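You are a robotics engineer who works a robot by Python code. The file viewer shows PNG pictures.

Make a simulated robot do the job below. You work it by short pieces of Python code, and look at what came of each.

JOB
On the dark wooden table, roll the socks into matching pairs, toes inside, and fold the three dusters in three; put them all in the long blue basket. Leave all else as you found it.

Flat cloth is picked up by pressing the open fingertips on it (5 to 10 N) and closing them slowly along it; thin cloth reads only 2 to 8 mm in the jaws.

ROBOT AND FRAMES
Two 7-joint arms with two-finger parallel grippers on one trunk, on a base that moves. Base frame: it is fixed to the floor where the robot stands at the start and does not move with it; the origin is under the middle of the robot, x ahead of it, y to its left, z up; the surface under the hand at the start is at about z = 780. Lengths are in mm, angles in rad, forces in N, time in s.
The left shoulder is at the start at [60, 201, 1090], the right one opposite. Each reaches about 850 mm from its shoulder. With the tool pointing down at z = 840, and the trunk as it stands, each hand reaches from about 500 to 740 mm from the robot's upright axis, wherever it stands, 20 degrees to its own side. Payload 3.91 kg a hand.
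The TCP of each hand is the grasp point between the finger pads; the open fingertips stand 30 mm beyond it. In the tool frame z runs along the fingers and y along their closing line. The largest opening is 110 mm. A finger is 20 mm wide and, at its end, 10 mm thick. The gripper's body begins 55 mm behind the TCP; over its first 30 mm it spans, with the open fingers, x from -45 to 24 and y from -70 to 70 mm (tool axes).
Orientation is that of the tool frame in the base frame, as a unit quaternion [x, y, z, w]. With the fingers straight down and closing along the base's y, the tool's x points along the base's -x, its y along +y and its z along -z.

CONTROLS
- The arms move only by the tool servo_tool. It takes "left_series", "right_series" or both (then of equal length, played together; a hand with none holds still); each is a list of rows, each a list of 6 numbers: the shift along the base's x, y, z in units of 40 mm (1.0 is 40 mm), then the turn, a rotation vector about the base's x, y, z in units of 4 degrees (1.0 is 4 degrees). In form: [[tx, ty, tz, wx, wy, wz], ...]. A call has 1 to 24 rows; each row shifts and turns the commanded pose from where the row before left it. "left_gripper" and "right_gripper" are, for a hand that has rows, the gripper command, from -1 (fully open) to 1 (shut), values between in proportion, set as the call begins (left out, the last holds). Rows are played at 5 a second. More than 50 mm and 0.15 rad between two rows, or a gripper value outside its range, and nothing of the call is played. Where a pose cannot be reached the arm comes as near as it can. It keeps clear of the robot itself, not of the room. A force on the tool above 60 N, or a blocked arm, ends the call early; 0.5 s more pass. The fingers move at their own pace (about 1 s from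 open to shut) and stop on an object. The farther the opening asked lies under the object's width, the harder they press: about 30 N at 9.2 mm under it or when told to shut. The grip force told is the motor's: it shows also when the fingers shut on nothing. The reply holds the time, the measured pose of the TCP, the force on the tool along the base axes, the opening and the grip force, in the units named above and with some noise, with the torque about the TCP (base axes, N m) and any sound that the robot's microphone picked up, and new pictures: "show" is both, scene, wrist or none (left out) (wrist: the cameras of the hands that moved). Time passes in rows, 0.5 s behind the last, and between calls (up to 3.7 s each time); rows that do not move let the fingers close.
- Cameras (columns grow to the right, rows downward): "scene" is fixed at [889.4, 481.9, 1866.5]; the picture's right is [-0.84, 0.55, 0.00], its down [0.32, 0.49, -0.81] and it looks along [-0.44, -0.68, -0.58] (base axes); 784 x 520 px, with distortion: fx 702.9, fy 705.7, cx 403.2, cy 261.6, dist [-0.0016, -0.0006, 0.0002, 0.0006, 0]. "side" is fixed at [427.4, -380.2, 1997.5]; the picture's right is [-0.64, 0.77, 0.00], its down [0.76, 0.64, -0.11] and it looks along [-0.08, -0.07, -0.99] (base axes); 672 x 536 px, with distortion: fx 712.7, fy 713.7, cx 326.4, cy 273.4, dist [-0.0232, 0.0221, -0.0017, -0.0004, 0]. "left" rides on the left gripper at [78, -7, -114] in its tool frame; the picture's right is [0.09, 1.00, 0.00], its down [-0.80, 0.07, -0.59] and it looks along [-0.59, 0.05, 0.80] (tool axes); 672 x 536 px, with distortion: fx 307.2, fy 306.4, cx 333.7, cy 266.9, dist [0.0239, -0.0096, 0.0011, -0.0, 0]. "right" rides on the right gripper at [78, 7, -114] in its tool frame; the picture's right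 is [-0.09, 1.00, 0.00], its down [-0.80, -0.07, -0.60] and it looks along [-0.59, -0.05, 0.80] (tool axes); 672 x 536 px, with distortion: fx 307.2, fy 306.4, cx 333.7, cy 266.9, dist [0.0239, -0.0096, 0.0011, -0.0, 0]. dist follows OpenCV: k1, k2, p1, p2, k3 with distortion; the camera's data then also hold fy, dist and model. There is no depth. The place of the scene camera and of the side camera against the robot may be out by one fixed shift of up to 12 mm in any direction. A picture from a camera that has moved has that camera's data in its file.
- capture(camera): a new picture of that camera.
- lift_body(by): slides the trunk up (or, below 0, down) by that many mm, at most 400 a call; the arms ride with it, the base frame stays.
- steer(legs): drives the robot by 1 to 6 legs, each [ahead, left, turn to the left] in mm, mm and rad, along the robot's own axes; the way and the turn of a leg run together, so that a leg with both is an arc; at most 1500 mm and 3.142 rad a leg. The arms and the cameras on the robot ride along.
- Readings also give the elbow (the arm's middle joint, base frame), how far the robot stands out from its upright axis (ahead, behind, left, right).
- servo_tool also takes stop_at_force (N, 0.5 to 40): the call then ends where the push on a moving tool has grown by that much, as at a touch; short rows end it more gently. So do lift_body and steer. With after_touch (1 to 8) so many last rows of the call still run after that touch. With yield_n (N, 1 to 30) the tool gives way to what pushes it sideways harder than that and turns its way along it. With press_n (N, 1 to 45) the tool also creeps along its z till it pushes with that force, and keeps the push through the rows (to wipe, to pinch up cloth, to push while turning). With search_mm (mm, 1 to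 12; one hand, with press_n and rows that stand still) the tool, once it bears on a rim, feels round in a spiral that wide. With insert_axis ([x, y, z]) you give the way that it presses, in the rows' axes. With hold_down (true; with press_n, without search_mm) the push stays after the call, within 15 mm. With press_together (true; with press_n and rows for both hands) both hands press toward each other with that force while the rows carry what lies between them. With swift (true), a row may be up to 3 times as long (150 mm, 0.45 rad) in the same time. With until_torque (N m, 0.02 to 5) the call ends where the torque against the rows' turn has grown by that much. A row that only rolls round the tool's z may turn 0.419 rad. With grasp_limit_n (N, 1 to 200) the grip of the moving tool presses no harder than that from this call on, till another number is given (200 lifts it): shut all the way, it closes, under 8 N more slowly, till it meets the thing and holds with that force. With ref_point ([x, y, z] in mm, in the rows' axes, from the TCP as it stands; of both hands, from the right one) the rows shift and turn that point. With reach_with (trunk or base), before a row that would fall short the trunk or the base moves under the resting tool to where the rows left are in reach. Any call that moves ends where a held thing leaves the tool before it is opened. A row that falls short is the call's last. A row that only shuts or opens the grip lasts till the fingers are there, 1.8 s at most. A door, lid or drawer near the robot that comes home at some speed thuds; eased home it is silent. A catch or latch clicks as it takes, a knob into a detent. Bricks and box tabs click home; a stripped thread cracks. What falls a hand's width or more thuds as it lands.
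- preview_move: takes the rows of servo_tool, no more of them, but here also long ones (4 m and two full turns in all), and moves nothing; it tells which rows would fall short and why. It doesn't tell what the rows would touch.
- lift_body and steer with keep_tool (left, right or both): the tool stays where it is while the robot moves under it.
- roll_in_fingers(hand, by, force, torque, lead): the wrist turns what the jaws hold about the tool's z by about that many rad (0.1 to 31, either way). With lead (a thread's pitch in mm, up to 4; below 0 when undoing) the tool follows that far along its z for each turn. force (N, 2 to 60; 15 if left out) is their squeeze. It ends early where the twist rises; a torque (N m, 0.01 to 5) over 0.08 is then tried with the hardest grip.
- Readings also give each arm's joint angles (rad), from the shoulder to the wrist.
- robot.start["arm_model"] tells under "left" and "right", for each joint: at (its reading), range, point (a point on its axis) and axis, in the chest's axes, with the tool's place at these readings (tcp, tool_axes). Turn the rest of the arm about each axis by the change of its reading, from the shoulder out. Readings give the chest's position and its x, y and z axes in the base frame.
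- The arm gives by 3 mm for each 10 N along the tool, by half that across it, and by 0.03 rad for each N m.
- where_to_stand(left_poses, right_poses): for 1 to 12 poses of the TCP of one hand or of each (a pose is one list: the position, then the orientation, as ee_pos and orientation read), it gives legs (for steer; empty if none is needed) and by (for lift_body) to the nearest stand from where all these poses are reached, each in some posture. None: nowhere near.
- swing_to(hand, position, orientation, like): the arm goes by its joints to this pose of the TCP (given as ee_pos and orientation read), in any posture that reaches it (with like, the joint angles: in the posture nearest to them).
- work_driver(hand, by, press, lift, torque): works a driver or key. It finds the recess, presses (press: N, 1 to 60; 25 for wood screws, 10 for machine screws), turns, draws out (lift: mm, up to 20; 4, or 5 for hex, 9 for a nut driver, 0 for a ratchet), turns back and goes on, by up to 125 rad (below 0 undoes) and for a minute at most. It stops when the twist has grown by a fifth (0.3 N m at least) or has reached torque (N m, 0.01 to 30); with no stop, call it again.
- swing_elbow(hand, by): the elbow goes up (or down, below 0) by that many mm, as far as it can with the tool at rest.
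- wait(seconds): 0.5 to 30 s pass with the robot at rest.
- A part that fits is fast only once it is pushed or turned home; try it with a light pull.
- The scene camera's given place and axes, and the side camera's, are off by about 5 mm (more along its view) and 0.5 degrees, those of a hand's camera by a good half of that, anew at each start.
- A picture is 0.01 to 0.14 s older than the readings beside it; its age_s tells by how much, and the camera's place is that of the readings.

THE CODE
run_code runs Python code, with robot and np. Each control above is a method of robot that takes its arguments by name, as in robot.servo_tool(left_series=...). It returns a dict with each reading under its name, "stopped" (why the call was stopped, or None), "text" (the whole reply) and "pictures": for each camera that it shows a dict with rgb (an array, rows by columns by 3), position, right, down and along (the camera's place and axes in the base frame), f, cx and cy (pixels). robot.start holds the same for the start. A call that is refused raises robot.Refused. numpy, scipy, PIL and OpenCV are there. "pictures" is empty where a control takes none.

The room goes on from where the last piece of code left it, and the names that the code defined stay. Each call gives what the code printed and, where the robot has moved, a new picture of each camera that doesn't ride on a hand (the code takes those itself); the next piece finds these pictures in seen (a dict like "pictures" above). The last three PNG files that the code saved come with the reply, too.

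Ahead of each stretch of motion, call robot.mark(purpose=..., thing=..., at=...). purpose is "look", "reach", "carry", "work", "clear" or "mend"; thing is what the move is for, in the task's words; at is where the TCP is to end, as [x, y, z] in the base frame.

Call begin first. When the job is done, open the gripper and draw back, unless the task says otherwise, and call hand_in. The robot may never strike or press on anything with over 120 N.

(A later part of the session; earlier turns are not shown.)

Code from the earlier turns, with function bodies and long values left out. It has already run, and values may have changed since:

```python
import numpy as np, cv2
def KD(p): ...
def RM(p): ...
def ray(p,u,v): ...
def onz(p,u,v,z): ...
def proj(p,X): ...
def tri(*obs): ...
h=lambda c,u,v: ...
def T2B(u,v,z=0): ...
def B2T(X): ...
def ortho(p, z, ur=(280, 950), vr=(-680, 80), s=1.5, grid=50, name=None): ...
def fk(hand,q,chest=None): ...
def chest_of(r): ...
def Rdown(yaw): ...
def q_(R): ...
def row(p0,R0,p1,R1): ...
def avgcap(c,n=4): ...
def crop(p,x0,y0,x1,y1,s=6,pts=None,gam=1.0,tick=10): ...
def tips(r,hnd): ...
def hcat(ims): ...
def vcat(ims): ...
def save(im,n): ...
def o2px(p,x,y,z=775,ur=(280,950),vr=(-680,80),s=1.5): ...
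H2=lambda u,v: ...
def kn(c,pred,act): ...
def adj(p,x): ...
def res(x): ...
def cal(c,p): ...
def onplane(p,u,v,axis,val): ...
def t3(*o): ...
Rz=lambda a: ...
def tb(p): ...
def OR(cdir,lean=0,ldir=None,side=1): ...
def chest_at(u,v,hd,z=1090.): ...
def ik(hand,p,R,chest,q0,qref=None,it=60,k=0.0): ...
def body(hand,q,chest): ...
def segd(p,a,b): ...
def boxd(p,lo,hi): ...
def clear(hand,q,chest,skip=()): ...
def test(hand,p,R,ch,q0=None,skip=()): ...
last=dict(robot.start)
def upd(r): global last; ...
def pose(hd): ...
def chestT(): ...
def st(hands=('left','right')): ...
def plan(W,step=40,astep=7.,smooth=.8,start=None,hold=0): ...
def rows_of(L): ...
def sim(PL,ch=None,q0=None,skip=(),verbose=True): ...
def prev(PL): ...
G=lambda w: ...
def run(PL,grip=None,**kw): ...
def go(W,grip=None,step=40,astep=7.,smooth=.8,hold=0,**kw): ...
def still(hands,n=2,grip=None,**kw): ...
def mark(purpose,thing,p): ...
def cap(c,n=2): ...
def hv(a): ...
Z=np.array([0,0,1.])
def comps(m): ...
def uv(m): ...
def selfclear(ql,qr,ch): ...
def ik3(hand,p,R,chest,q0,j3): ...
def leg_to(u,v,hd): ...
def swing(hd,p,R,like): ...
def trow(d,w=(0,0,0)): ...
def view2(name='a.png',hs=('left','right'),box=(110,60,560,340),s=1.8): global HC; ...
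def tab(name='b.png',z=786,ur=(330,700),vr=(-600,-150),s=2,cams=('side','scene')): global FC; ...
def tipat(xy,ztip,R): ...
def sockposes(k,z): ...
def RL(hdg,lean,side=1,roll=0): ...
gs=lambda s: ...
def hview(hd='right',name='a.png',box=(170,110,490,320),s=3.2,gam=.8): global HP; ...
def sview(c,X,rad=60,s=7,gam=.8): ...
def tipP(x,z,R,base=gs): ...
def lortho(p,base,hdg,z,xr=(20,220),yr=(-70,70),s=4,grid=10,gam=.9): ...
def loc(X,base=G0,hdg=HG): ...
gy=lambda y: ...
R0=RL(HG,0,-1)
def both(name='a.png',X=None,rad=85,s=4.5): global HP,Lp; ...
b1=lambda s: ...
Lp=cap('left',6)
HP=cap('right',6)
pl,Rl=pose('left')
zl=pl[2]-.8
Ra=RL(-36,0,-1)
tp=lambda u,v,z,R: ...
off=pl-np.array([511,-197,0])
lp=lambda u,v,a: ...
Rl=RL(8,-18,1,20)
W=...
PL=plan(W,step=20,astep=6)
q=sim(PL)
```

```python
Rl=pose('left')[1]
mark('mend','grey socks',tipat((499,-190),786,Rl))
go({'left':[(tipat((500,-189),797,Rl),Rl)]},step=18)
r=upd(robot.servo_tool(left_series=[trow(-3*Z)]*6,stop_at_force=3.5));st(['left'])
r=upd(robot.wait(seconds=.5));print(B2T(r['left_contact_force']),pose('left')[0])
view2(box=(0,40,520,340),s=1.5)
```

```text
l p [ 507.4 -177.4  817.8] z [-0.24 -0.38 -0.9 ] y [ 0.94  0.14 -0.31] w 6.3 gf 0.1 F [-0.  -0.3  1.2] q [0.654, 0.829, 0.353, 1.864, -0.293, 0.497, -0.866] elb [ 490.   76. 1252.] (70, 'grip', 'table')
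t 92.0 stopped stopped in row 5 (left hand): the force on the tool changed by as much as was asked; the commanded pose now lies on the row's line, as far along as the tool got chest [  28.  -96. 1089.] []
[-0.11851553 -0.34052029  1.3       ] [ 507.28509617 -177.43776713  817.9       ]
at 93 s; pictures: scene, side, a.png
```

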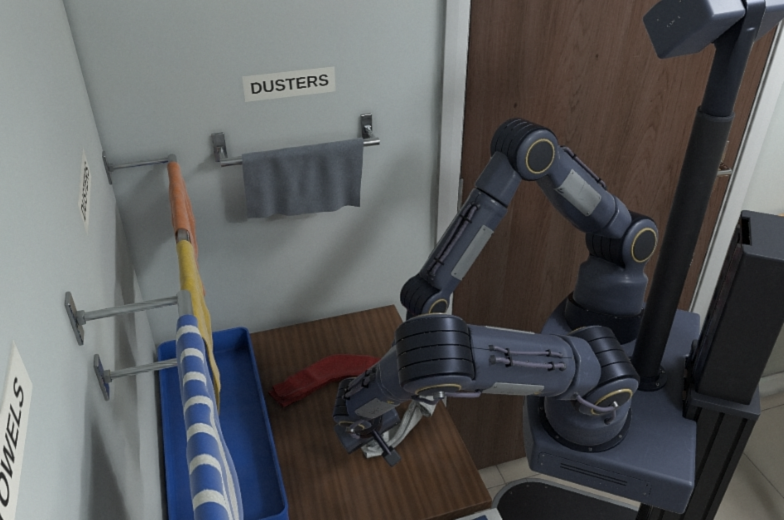

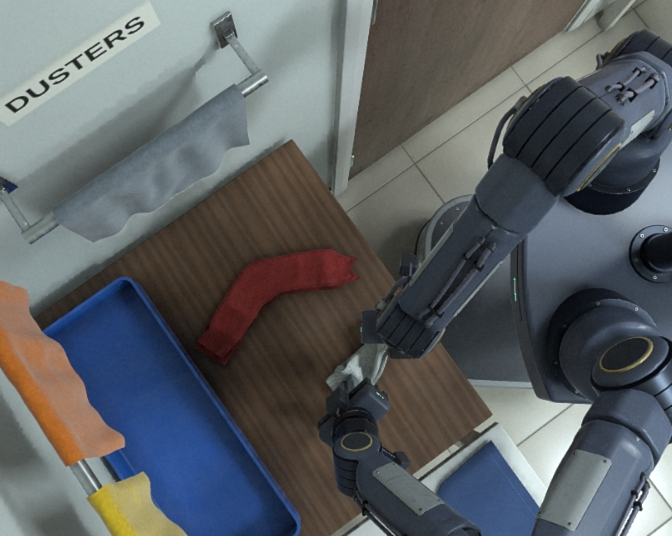

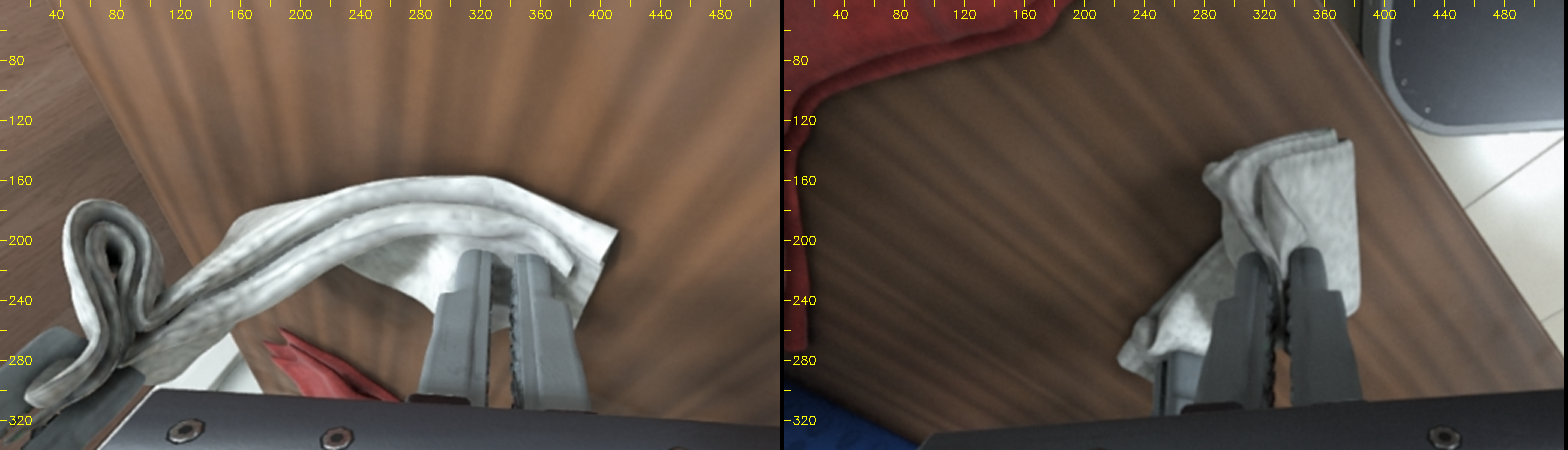

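```python
pl,Rl=pose('left');off=pl-np.array([507,-183,0]);off[2]=0;zl=816.0
lp=lambda u,v,a:(np.array([u,v,zl])+Rz(a)@off,Rz(a)@Rl)
W={'left':[lp(509,-184,0),lp(545,-215,4),lp(575,-248,8)],'right':[tp(395,-218,858,Ra),tp(422,-241,858,Ra),tp(449,-266,856,Ra)]}
PL=plan(W,step=[2,16,16],smooth=.5);q=sim(PL)
mark('mend','grey socks',W['right'][-1][0]);run(PL);st();view2(box=(0,40,520,340),s=1.5)
```

```text
sim left 9 rows err 0 limit margin 0.79 clear (45, 'grip', 'basket', 9) q [ 0.51  0.96  0.32  1.56 -0.24  0.59 -0.72] elb [ 509.   30. 1225.]
sim right 9 rows err 0 limit margin 0.92 clear (159, 'grip', 'table', 8) q [-0.74  1.13 -0.09  1.39 -0.24  0.86 -0.74] elb [ 218. -314. 1295.]
l p [ 573.5 -241.7  817.1] z [-0.19 -0.41 -0.89] y [ 0.91  0.27 -0.31] w 6.0 gf 0.1 F [-1.3  1.2  5.9] q [0.515, 0.949, 0.321, 1.573, -0.237, 0.586, -0.721] elb [ 505.   31. 1228.] (47, 'grip', 'basket')
r p [ 449.2 -265.9  885.8] z [-0. -0. -1.] y [-0.81  0.59  0.  ] w 4.9 gf 29.6 F [-0.1  0.4 -0.3] q [-0.745, 1.136, -0.087, 1.384, -0.248, 0.867, -0.73] elb [ 216. -315. 1294.] (160, 'grip', 'table')
t 94.8 stopped None chest [  28.  -96. 1089.] []
at 95 s; pictures: scene, side, a.png
```

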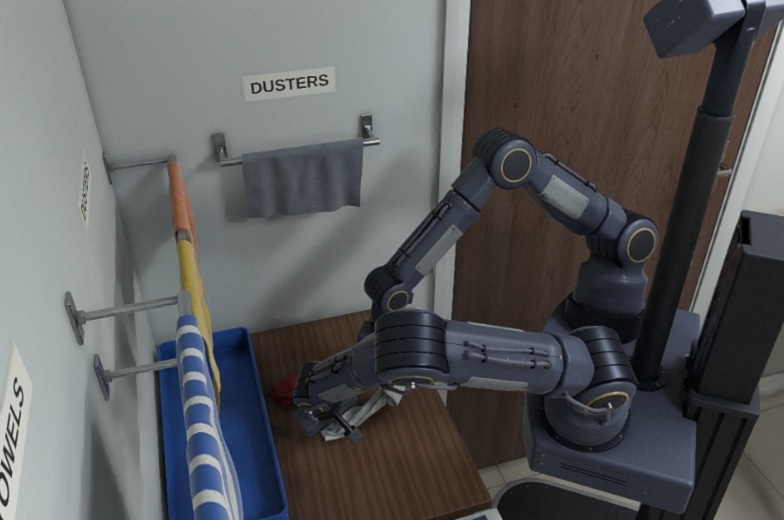

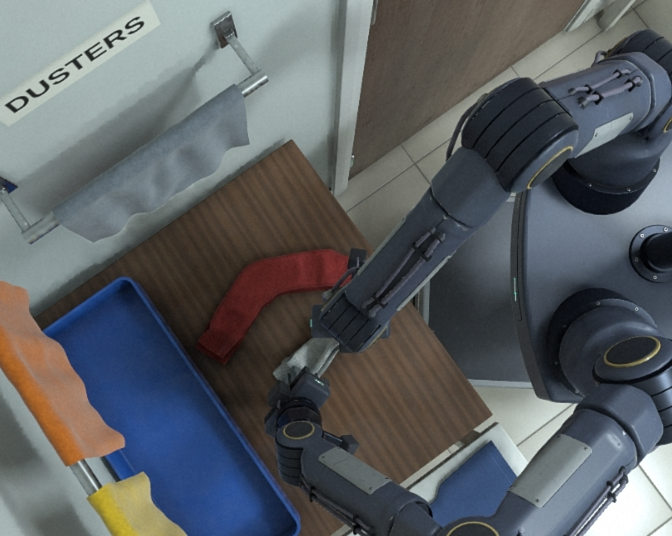

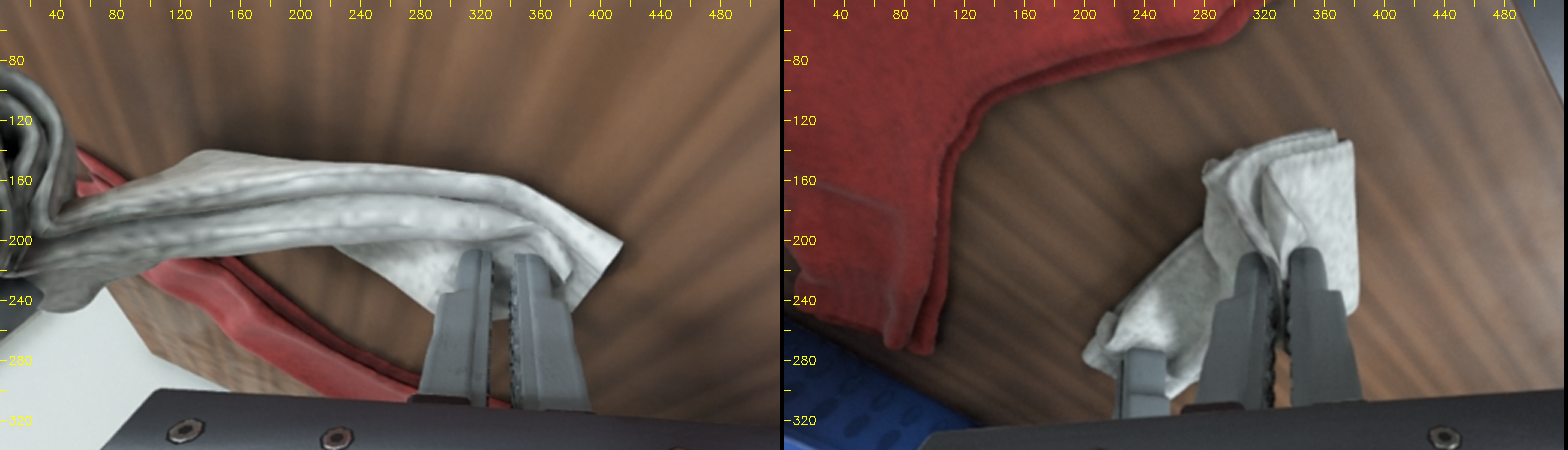

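```python
zl=816.6
W={'left':[lp(586,-226,9),lp(597,-196,11),lp(602,-176,12)],'right':[tp(447,-246,836,Ra),tp(449,-216,811,Ra),tp(452,-196,802,Ra)]}
PL=plan(W,step=14,smooth=.6);q=sim(PL);print(selfclear(q['left'],q['right'],chestT()))
mark('mend','grey socks',W['right'][-1][0]);run(PL);st();view2(box=(0,20,520,340),s=1.5);tab(ur=(380,680),vr=(-350,-100),s=2.5)
```

```text
sim left 8 rows err 0 limit margin 1.07 clear (27, 'grip', 'basket', 8) q [ 0.69  0.9   0.35  1.59 -0.22  0.62 -0.82] elb [ 502.   82. 1229.]
sim right 8 rows err 0 limit margin 0.76 clear (105, 'grip', 'table', 8) q [-0.84  1.3  -0.08  1.32 -0.23  0.79 -0.61] elb [ 243. -268. 1257.]
(60, 'grip', 'grip')
l p [ 601.4 -171.9  817.2] z [-0.15 -0.42 -0.9 ] y [ 0.89  0.33 -0.3 ] w 6.0 gf 0.1 F [-0.5 -1.4  4.9] q [0.688, 0.892, 0.346, 1.592, -0.216, 0.611, -0.826] elb [ 499.   79. 1232.] (28, 'grip', 'basket')
r p [ 451.6 -195.8  832.4] z [ 0.01  0.   -1.  ] y [-0.81  0.59 -0.  ] w 4.9 gf 30.5 F [ 0.4 -0.2  0.2] q [-0.846, 1.297, -0.075, 1.33, -0.234, 0.778, -0.602] elb [ 239. -270. 1259.] (106, 'grip', 'table')
t 97.3 stopped None chest [  28.  -96. 1089.] []
at 98 s; pictures: scene, side, a.png, b.png
```

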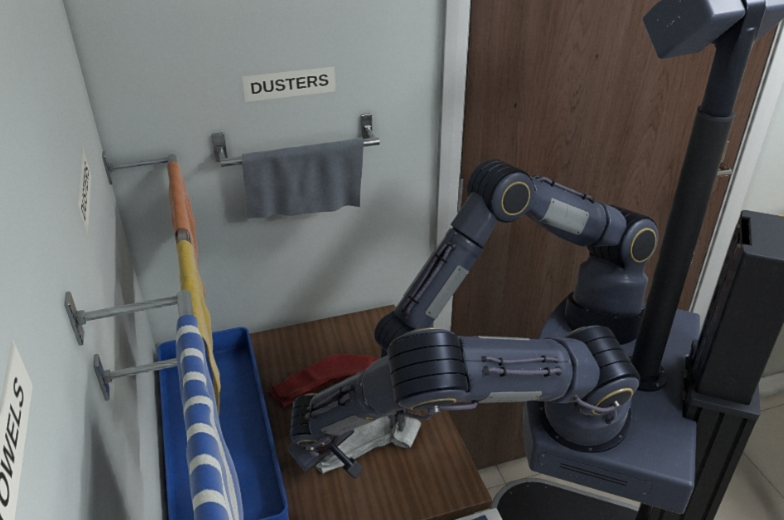

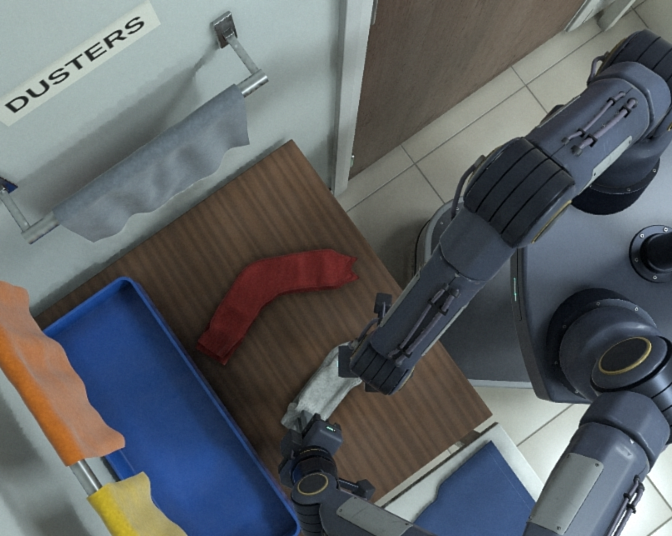

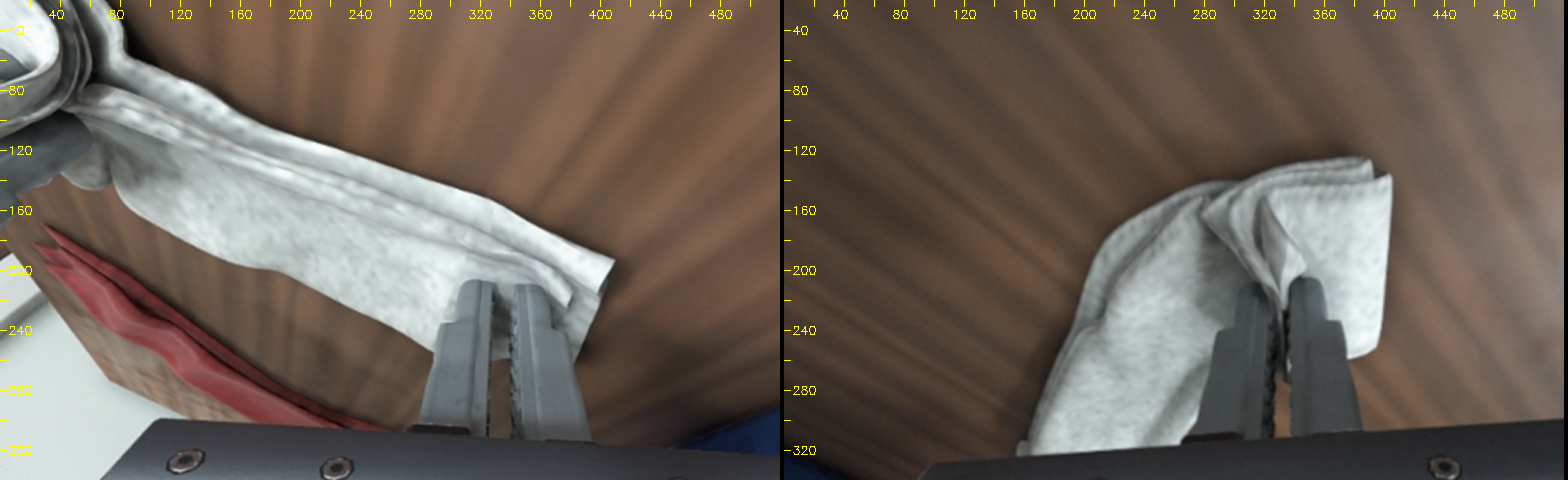

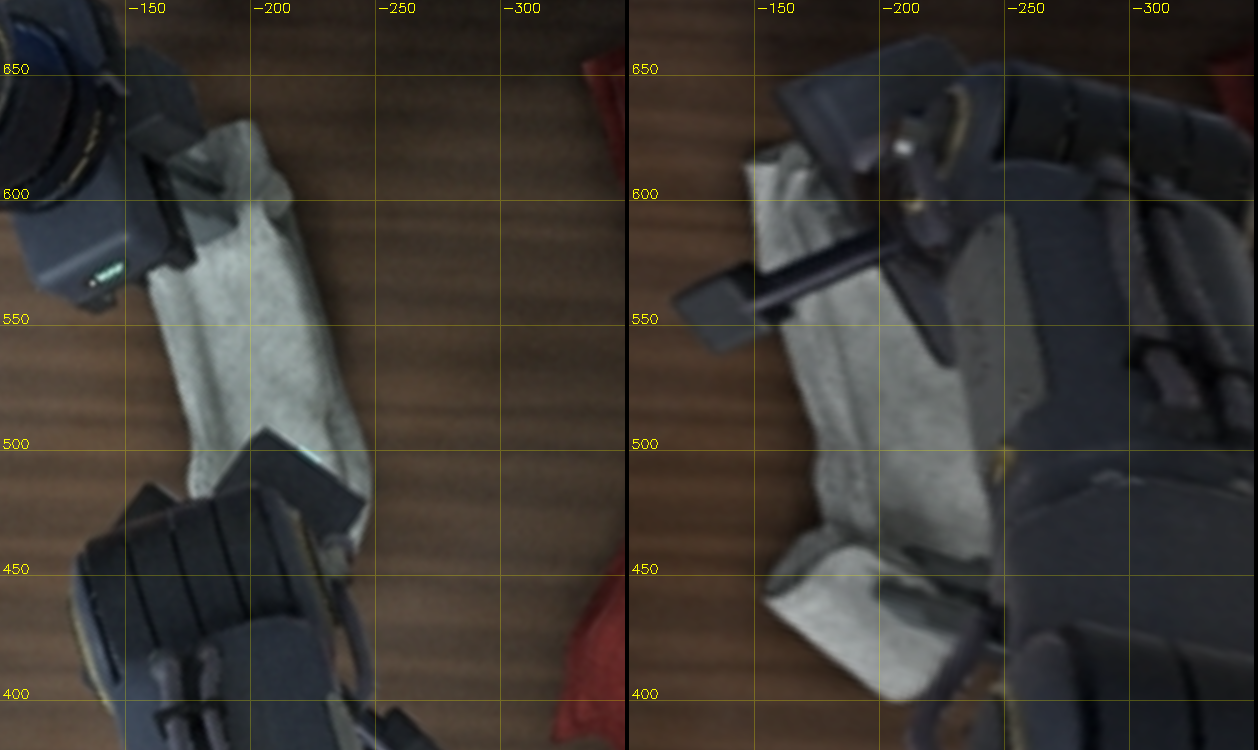

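```python
GB=np.array([451.6,-195.8,0]);b2=lambda s:GB+s*hv(-36)
def WP(seq,base,hdg,side=-1): return [(tipP(x,z,RL(hdg,l,side),base),RL(hdg,l,side)) for x,z,l in seq]
def selfmin(PL,n=3):
    q={h_:np.array(last[h_+'_joint angles']) for h_ in('left','right')};ch=chestT();m=(1e9,);N=len(next(iter(PL.values())))
    for i in range(N):
        for h_ in PL:q[h_]=ik(h_,*PL[h_][i],ch,q[h_])[0]
        if i%n==0 or i==N-1:m=min(m,selfclear(q['left'],q['right'],ch))
    return m
PL=plan({'right':WP([(4,802,-28)],b2,-36)},astep=7);sim(PL);print(selfmin(PL))
if prev(PL):
    mark('work','grey socks',tipP(50,812,R0,b2));run(PL)
    L=plan({'right':WP([(6,802.5,-28),(20,803,-22),(36,799,-8),(50,799,0),(54,812,0)],b2,-36)},step=[2,8,9,10,10],smooth=.4)
    run(L,{'right':18});st(['right']);both(X=b2(15)+795*Z,rad=120,s=3.2)
```

```text
sim right 6 rows err 0 limit margin 0.51 clear (71, 'grip', 'table', 6) q [-0.6   1.55  0.1   0.79 -0.08  1.41 -0.85] elb [ 278. -322. 1162.]
(34, 'grip', 'grip')
preview: every row is in reach
r p [ 495.4 -227.8  842.7] z [-0.  0. -1.] y [-0.81  0.59  0.  ] w 17.9 gf 0.1 F [-0.   0.1 -0.3] q [-0.761, 1.351, -0.054, 1.122, -0.253, 0.923, -0.689] elb [ 252. -290. 1237.] (116, 'grip', 'table')
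t 101.2 stopped None chest [  28.  -96. 1089.] []
at 101 s; pictures: scene, side, a.png
```

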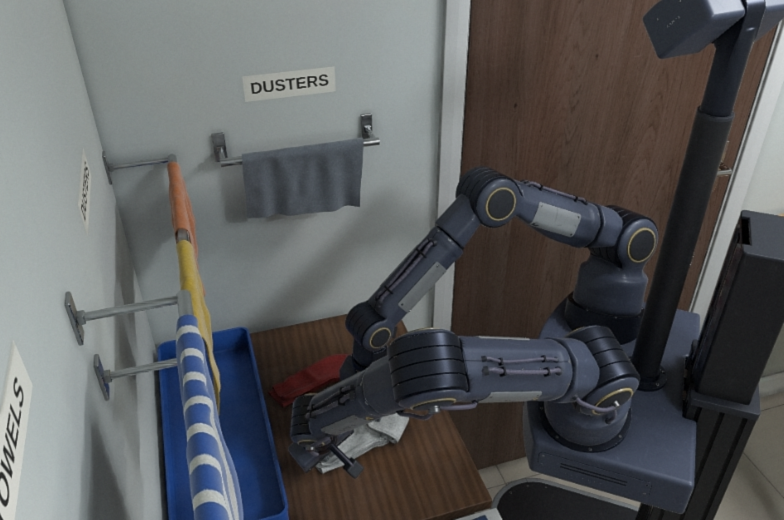

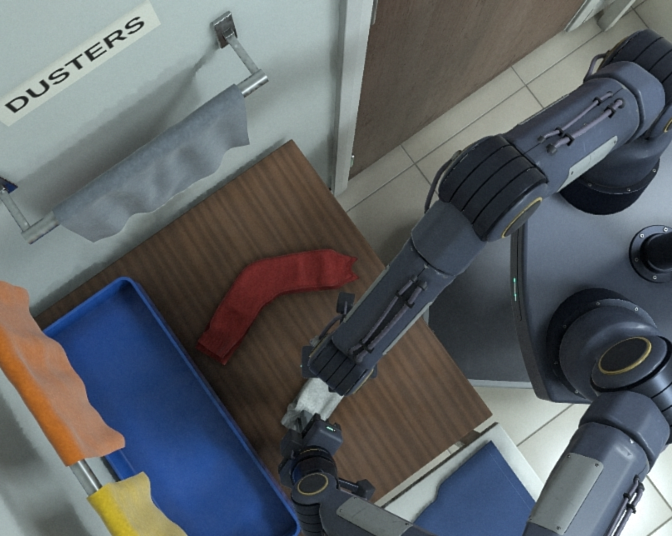

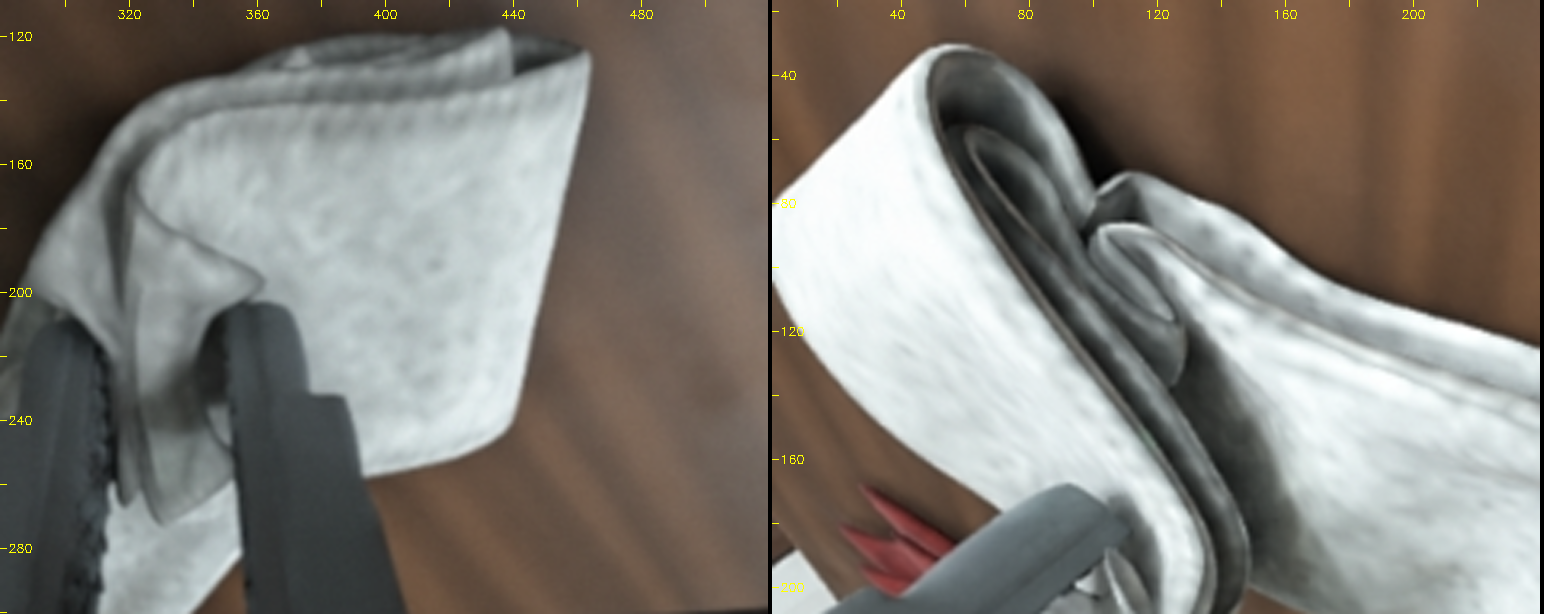

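```python
save(crop(Lp,0,10,330,300,3.8,gam=1.2,tick=10),'a.png');save(crop(HP,230,100,490,320,4.2,gam=1.1,tick=10),'b.png')
save(sview('scene',[490,-200,790],rad=55,s=10,gam=1),'c.png')
```

```text
at 101 s; pictures: a.png, b.png, c.png
```

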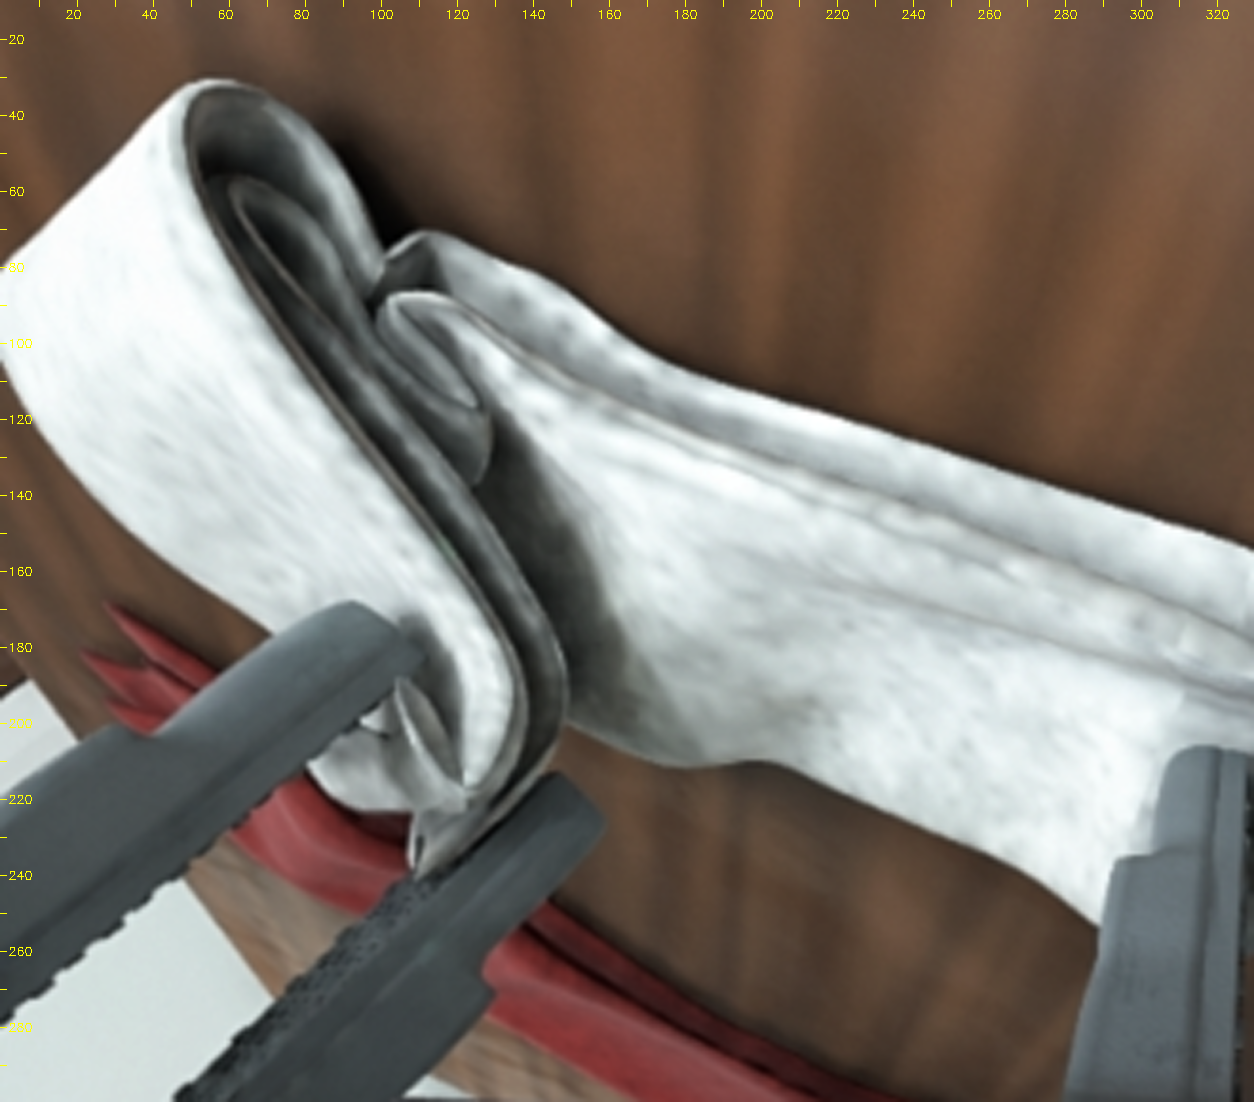

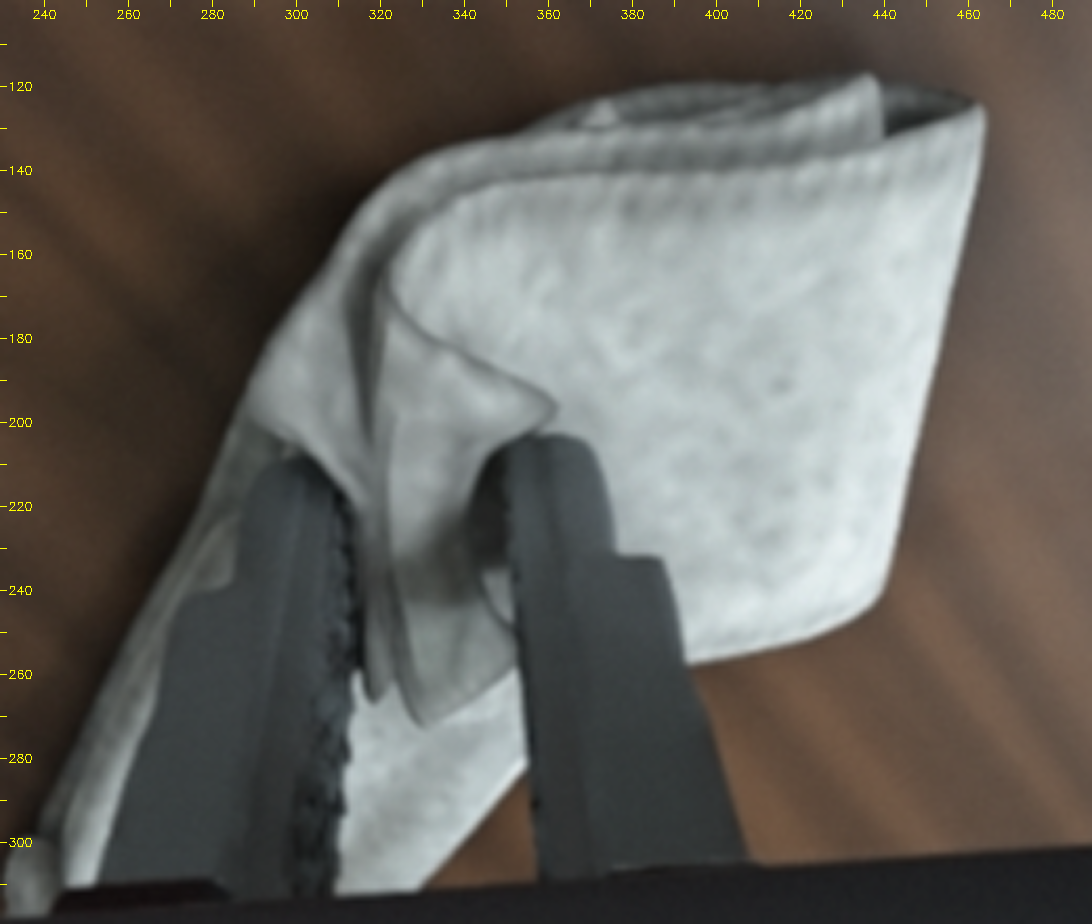

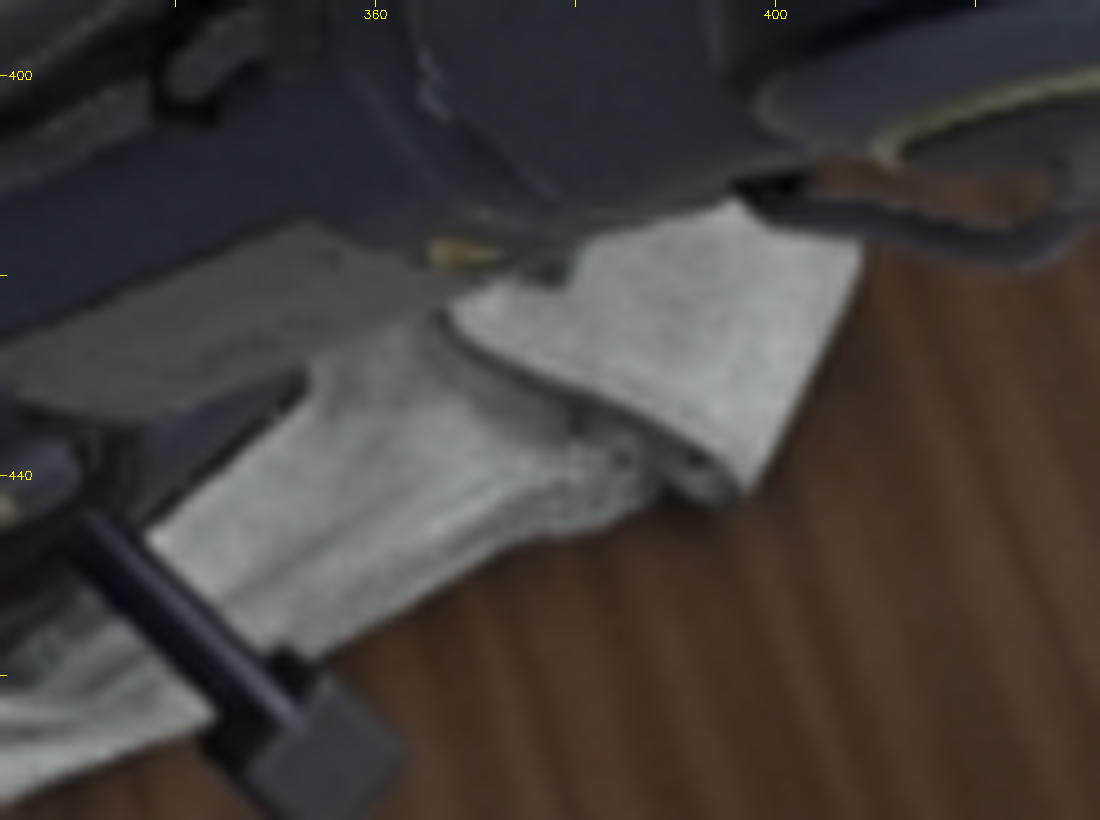

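```python
mark('mend','grey socks',[372,-226,833])
run({'right':[pose('right')]+[(tipP(x,z,R0,b2),R0) for x,z in((54.5,810.5),(55,810),(55,810),(55,810))]},{'right':0});st(['right'])
if last['right_grip_width']>1:
    Rh=lambda a,l=0:RL(a,l,-1)
    W={'right':[tp(478,-224,848,Rh(-33)),tp(440,-221,858,Rh(-29)),tp(402,-224,832,Rh(-24)),tp(375,-226,803,Rh(-21))],'left':[lp(604,-178,14),lp(608,-184,19),lp(612,-191,24),lp(615,-195,27)]}
    PL=plan(W,step=15);sim(PL);print(selfmin(PL))
    if prev(PL): run(PL);st()
view2(box=(0,20,520,340),s=1.5);tab(ur=(340,680),vr=(-350,-100),s=2.3)
```

```text
r p [ 496.5 -227.9  839.7] z [ 0.01 -0.   -1.  ] y [-0.81  0.59 -0.01] w 4.6 gf 30.4 F [ 0.  -0.1 -0.3] q [-0.763, 1.356, -0.058, 1.122, -0.255, 0.911, -0.686] elb [ 253. -290. 1235.] (114, 'grip', 'table')
t 102.1 stopped None chest [  28.  -96. 1089.] []
sim right 13 rows err 0 limit margin 0.7 clear (106, 'grip', 'table', 13) q [-0.79  1.14 -0.05  1.69 -0.36  0.59 -0.77] elb [ 217. -298. 1297.]
sim left 13 rows err 0 limit margin 1.04 clear (27, 'grip', 'basket', 0) q [ 0.61  0.88  0.27  1.62 -0.15  0.46 -0.61] elb [ 501.   62. 1238.]
(35, 'grip', 'grip')
preview: every row is in reach
l p [ 612.6 -188.5  816.9] z [-0.04 -0.44 -0.9 ] y [ 0.77  0.55 -0.31] w 6.0 gf 0.1 F [-1.2  2.   9. ] q [0.611, 0.881, 0.269, 1.618, -0.145, 0.464, -0.607] elb [ 497.   62. 1241.] (30, 'grip', 'basket')
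r p [ 374.2 -226.1  832.8] z [-0. -0. -1.] y [-0.93  0.36  0.  ] w 4.4 gf 30.0 F [ 0.4  0.  -0.1] q [-0.81, 1.143, -0.066, 1.686, -0.347, 0.592, -0.782] elb [ 214. -296. 1298.] (106, 'grip', 'table')
t 105.1 stopped None chest [  27.  -95. 1090.] []
at 105 s; pictures: scene, side, a.png, b.png
```

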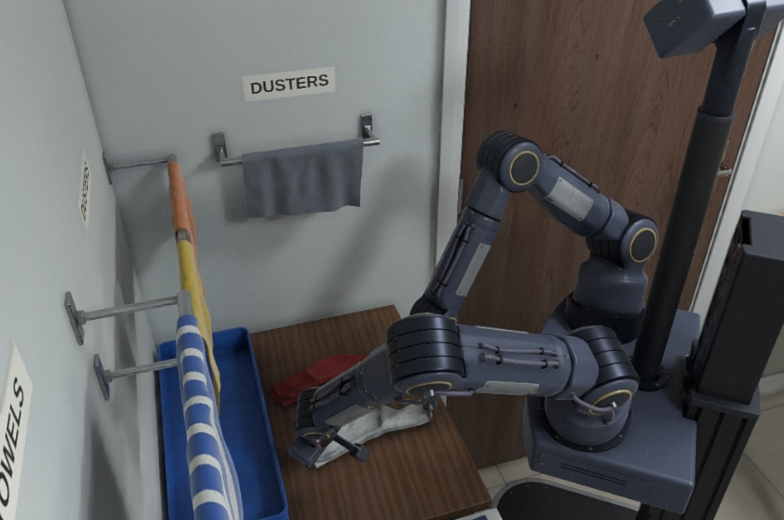

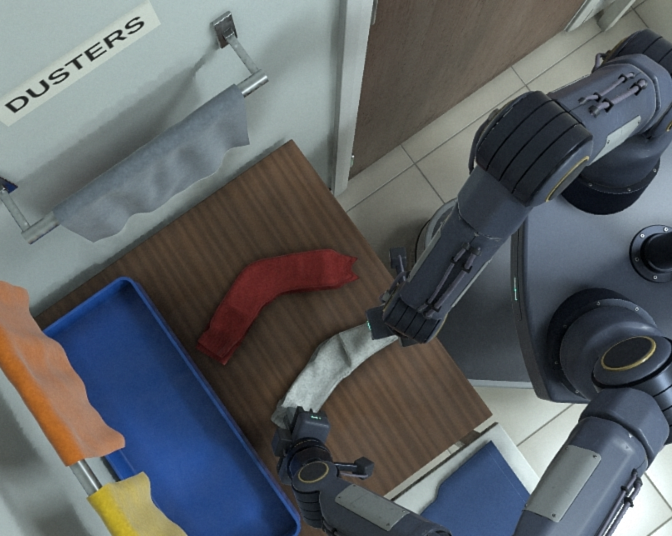

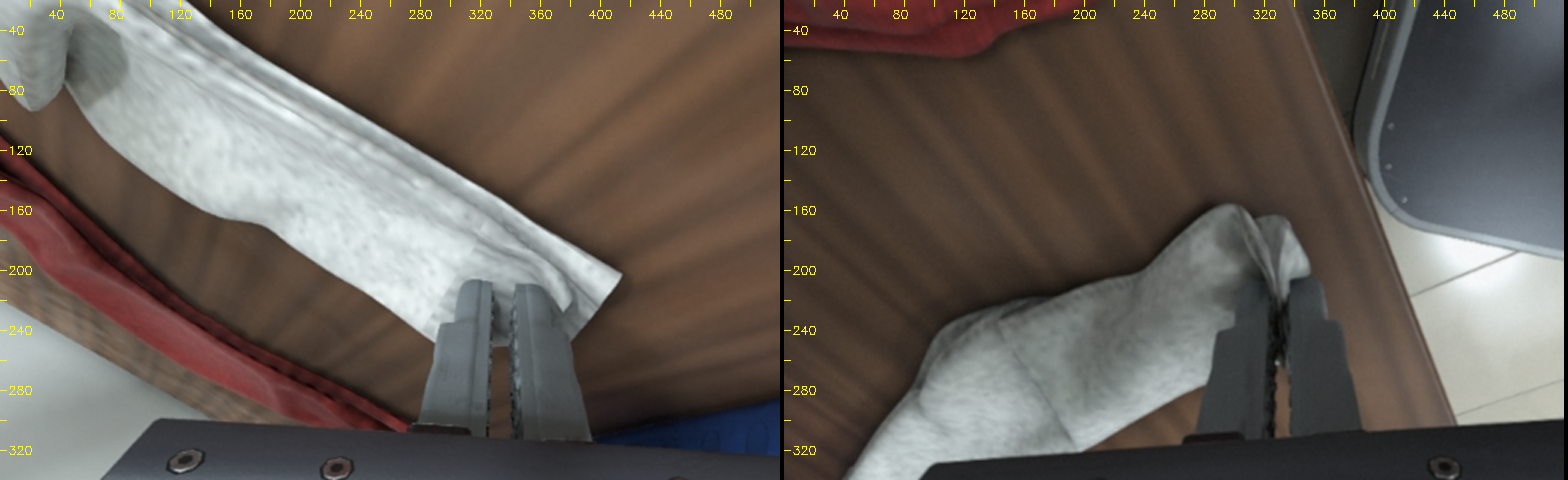

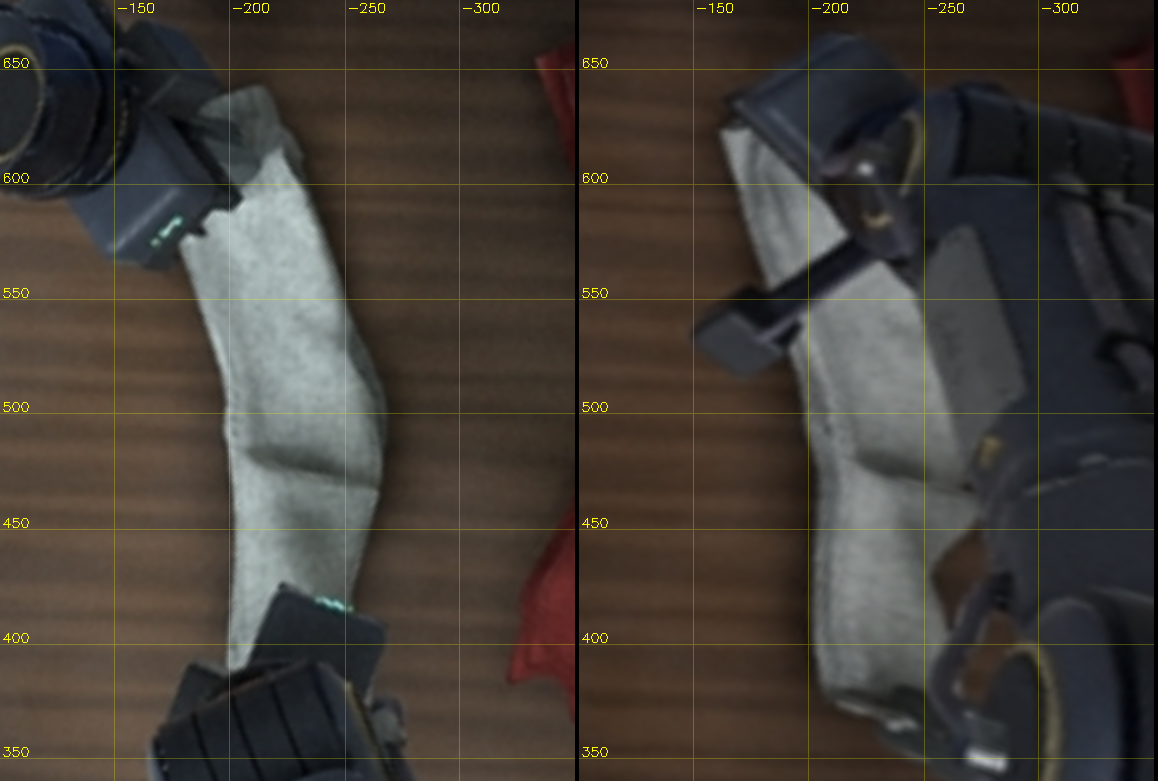

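```python
W={'right':[tp(377,-226.5,799,RL(-15,-20,-1)),tp(382,-227,794,RL(-10,-44,-1))]}
PL=plan(W,step=10,astep=6.5);sim(PL);print(selfmin(PL))
if prev(PL):
    mark('work','grey socks',W['right'][-1][0]);run(PL);st()
    hview(box=(170,100,490,330),s=3.2,gam=1);save(sview('scene',[400,-225,790],rad=45,s=11,gam=1),'b.png')
```

```text
sim right 9 rows err 0 limit margin 0.27 clear (36, 'grip', 'table', 9) q [-0.59  1.66  0.12  0.72 -0.2   1.74 -1.22] elb [ 284. -317. 1126.]
(25, 'grip', 'wristj')
preview: every row is in reach
l p [ 612.5 -188.5  816.9] z [-0.04 -0.44 -0.9 ] y [ 0.77  0.55 -0.31] w 6.0 gf 0.0 F [-0.9  1.9  8.6] q [0.611, 0.88, 0.269, 1.62, -0.145, 0.463, -0.607] elb [ 497.   62. 1241.] (30, 'grip', 'basket')
r p [ 403.5 -229.9  815.9] z [-0.68  0.12 -0.72] y [-0.71  0.12  0.69] w 4.2 gf 30.0 F [ 0.2 -0.   0.7] q [-0.59, 1.655, 0.127, 0.728, -0.204, 1.735, -1.216] elb [ 283. -318. 1128.] (36, 'grip', 'table')
t 107.7 stopped None chest [  28.  -95. 1090.] []
at 108 s; pictures: scene, side, a.png, b.png
```

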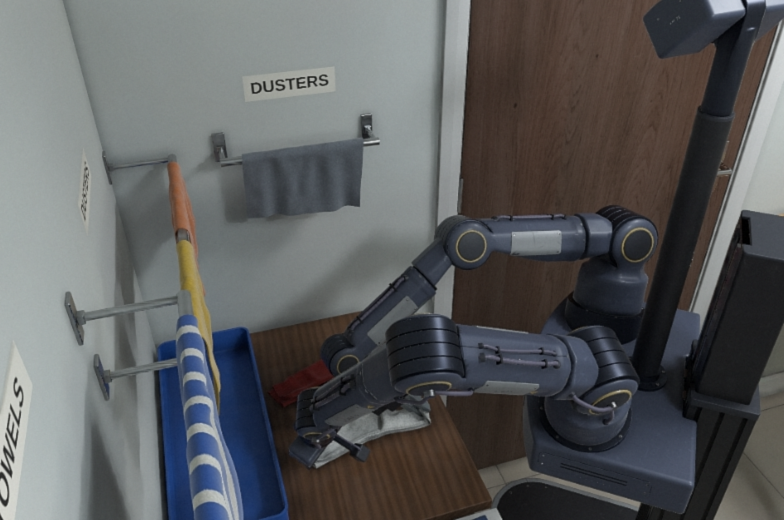

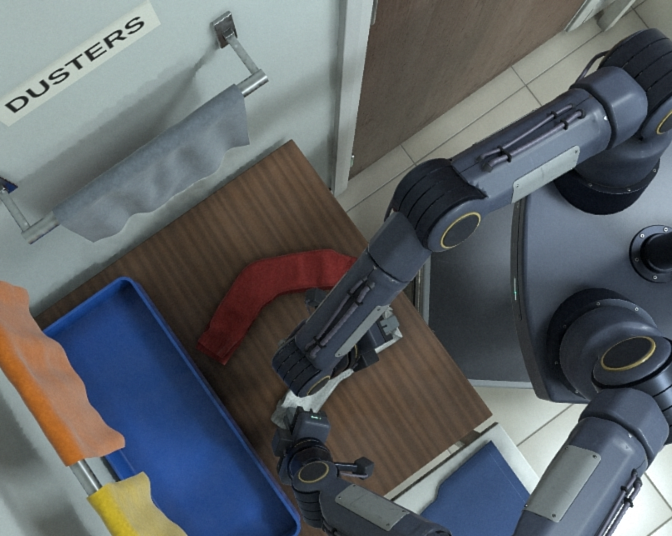

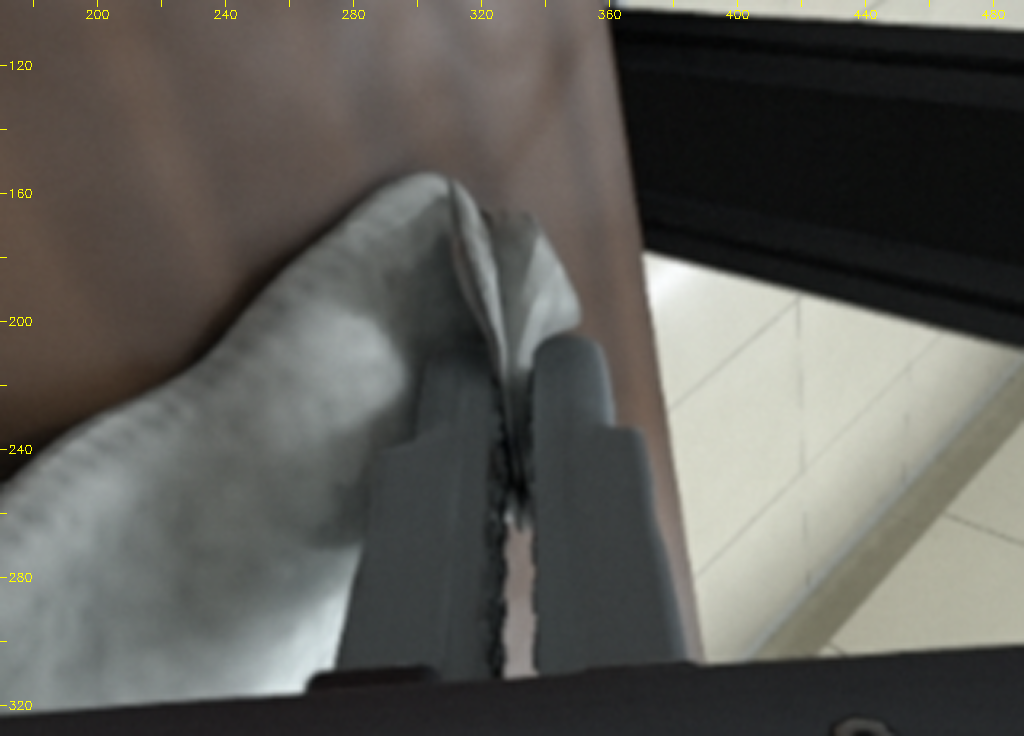

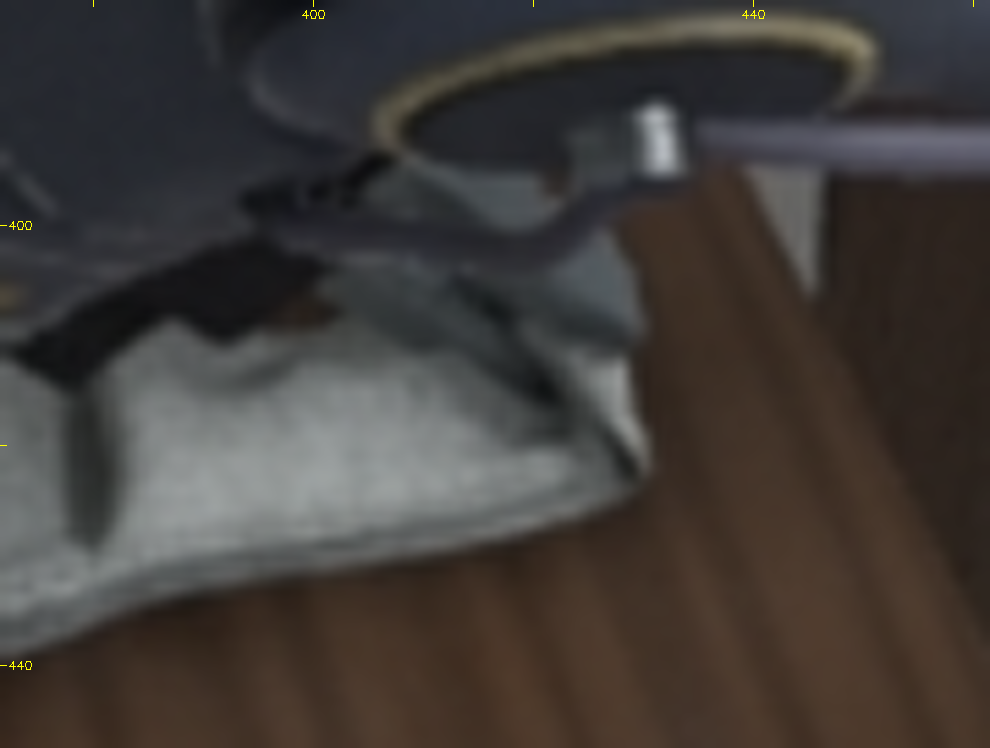

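```python
def EP(base,hdg,x,z,lean,w,which='rear',side=-1):
    "pose with the rear (or front) pad's tip edge at x,z"
    R=RL(hdg,lean,side);l=np.radians(lean);n=np.cos(l)*hv(hdg)+np.sin(l)*Z
    e=np.array([base[0],base[1],0])+x*hv(hdg)+z*Z
    return (e+(n if which=='rear' else -n)*w/2-30*R[:,2],R)
HB=np.array([375.,-225.8,0]);H2_=-10.
W={'right':[EP(HB,H2_,*a) for a in((1,804,-44,18),(9,812,-40,18),(18,806,-22,18),(24,797,-6,18),(25,790,2,18))]}
PL=plan(W,step=[6,8,8,7,5],astep=6,smooth=.4);sim(PL)
mark('work','grey socks',W['right'][-1][0]);run(PL,{'right':18});st(['right'])
hview(box=(170,100,490,330),s=3.2,gam=1);save(sview('scene',[400,-225,790],rad=45,s=11,gam=1),'b.png')
```

```text
sim right 10 rows err 0 limit margin 0.27 clear (36, 'grip', 'table', 0) q [-0.75  1.21 -0.02  1.57 -0.43  0.61 -0.94] elb [ 231. -306. 1276.]
r p [ 406.9 -231.6  819.4] z [ 0.03 -0.01 -1.  ] y [-0.98  0.17 -0.03] w 18.4 gf 0.1 F [-0.7  0.1  0.1] q [-0.747, 1.21, -0.021, 1.576, -0.442, 0.607, -0.935] elb [ 230. -308. 1276.] (91, 'grip', 'table')
t 110.2 stopped None chest [  28.  -96. 1090.] []
at 110 s; pictures: scene, side, a.png, b.png
```

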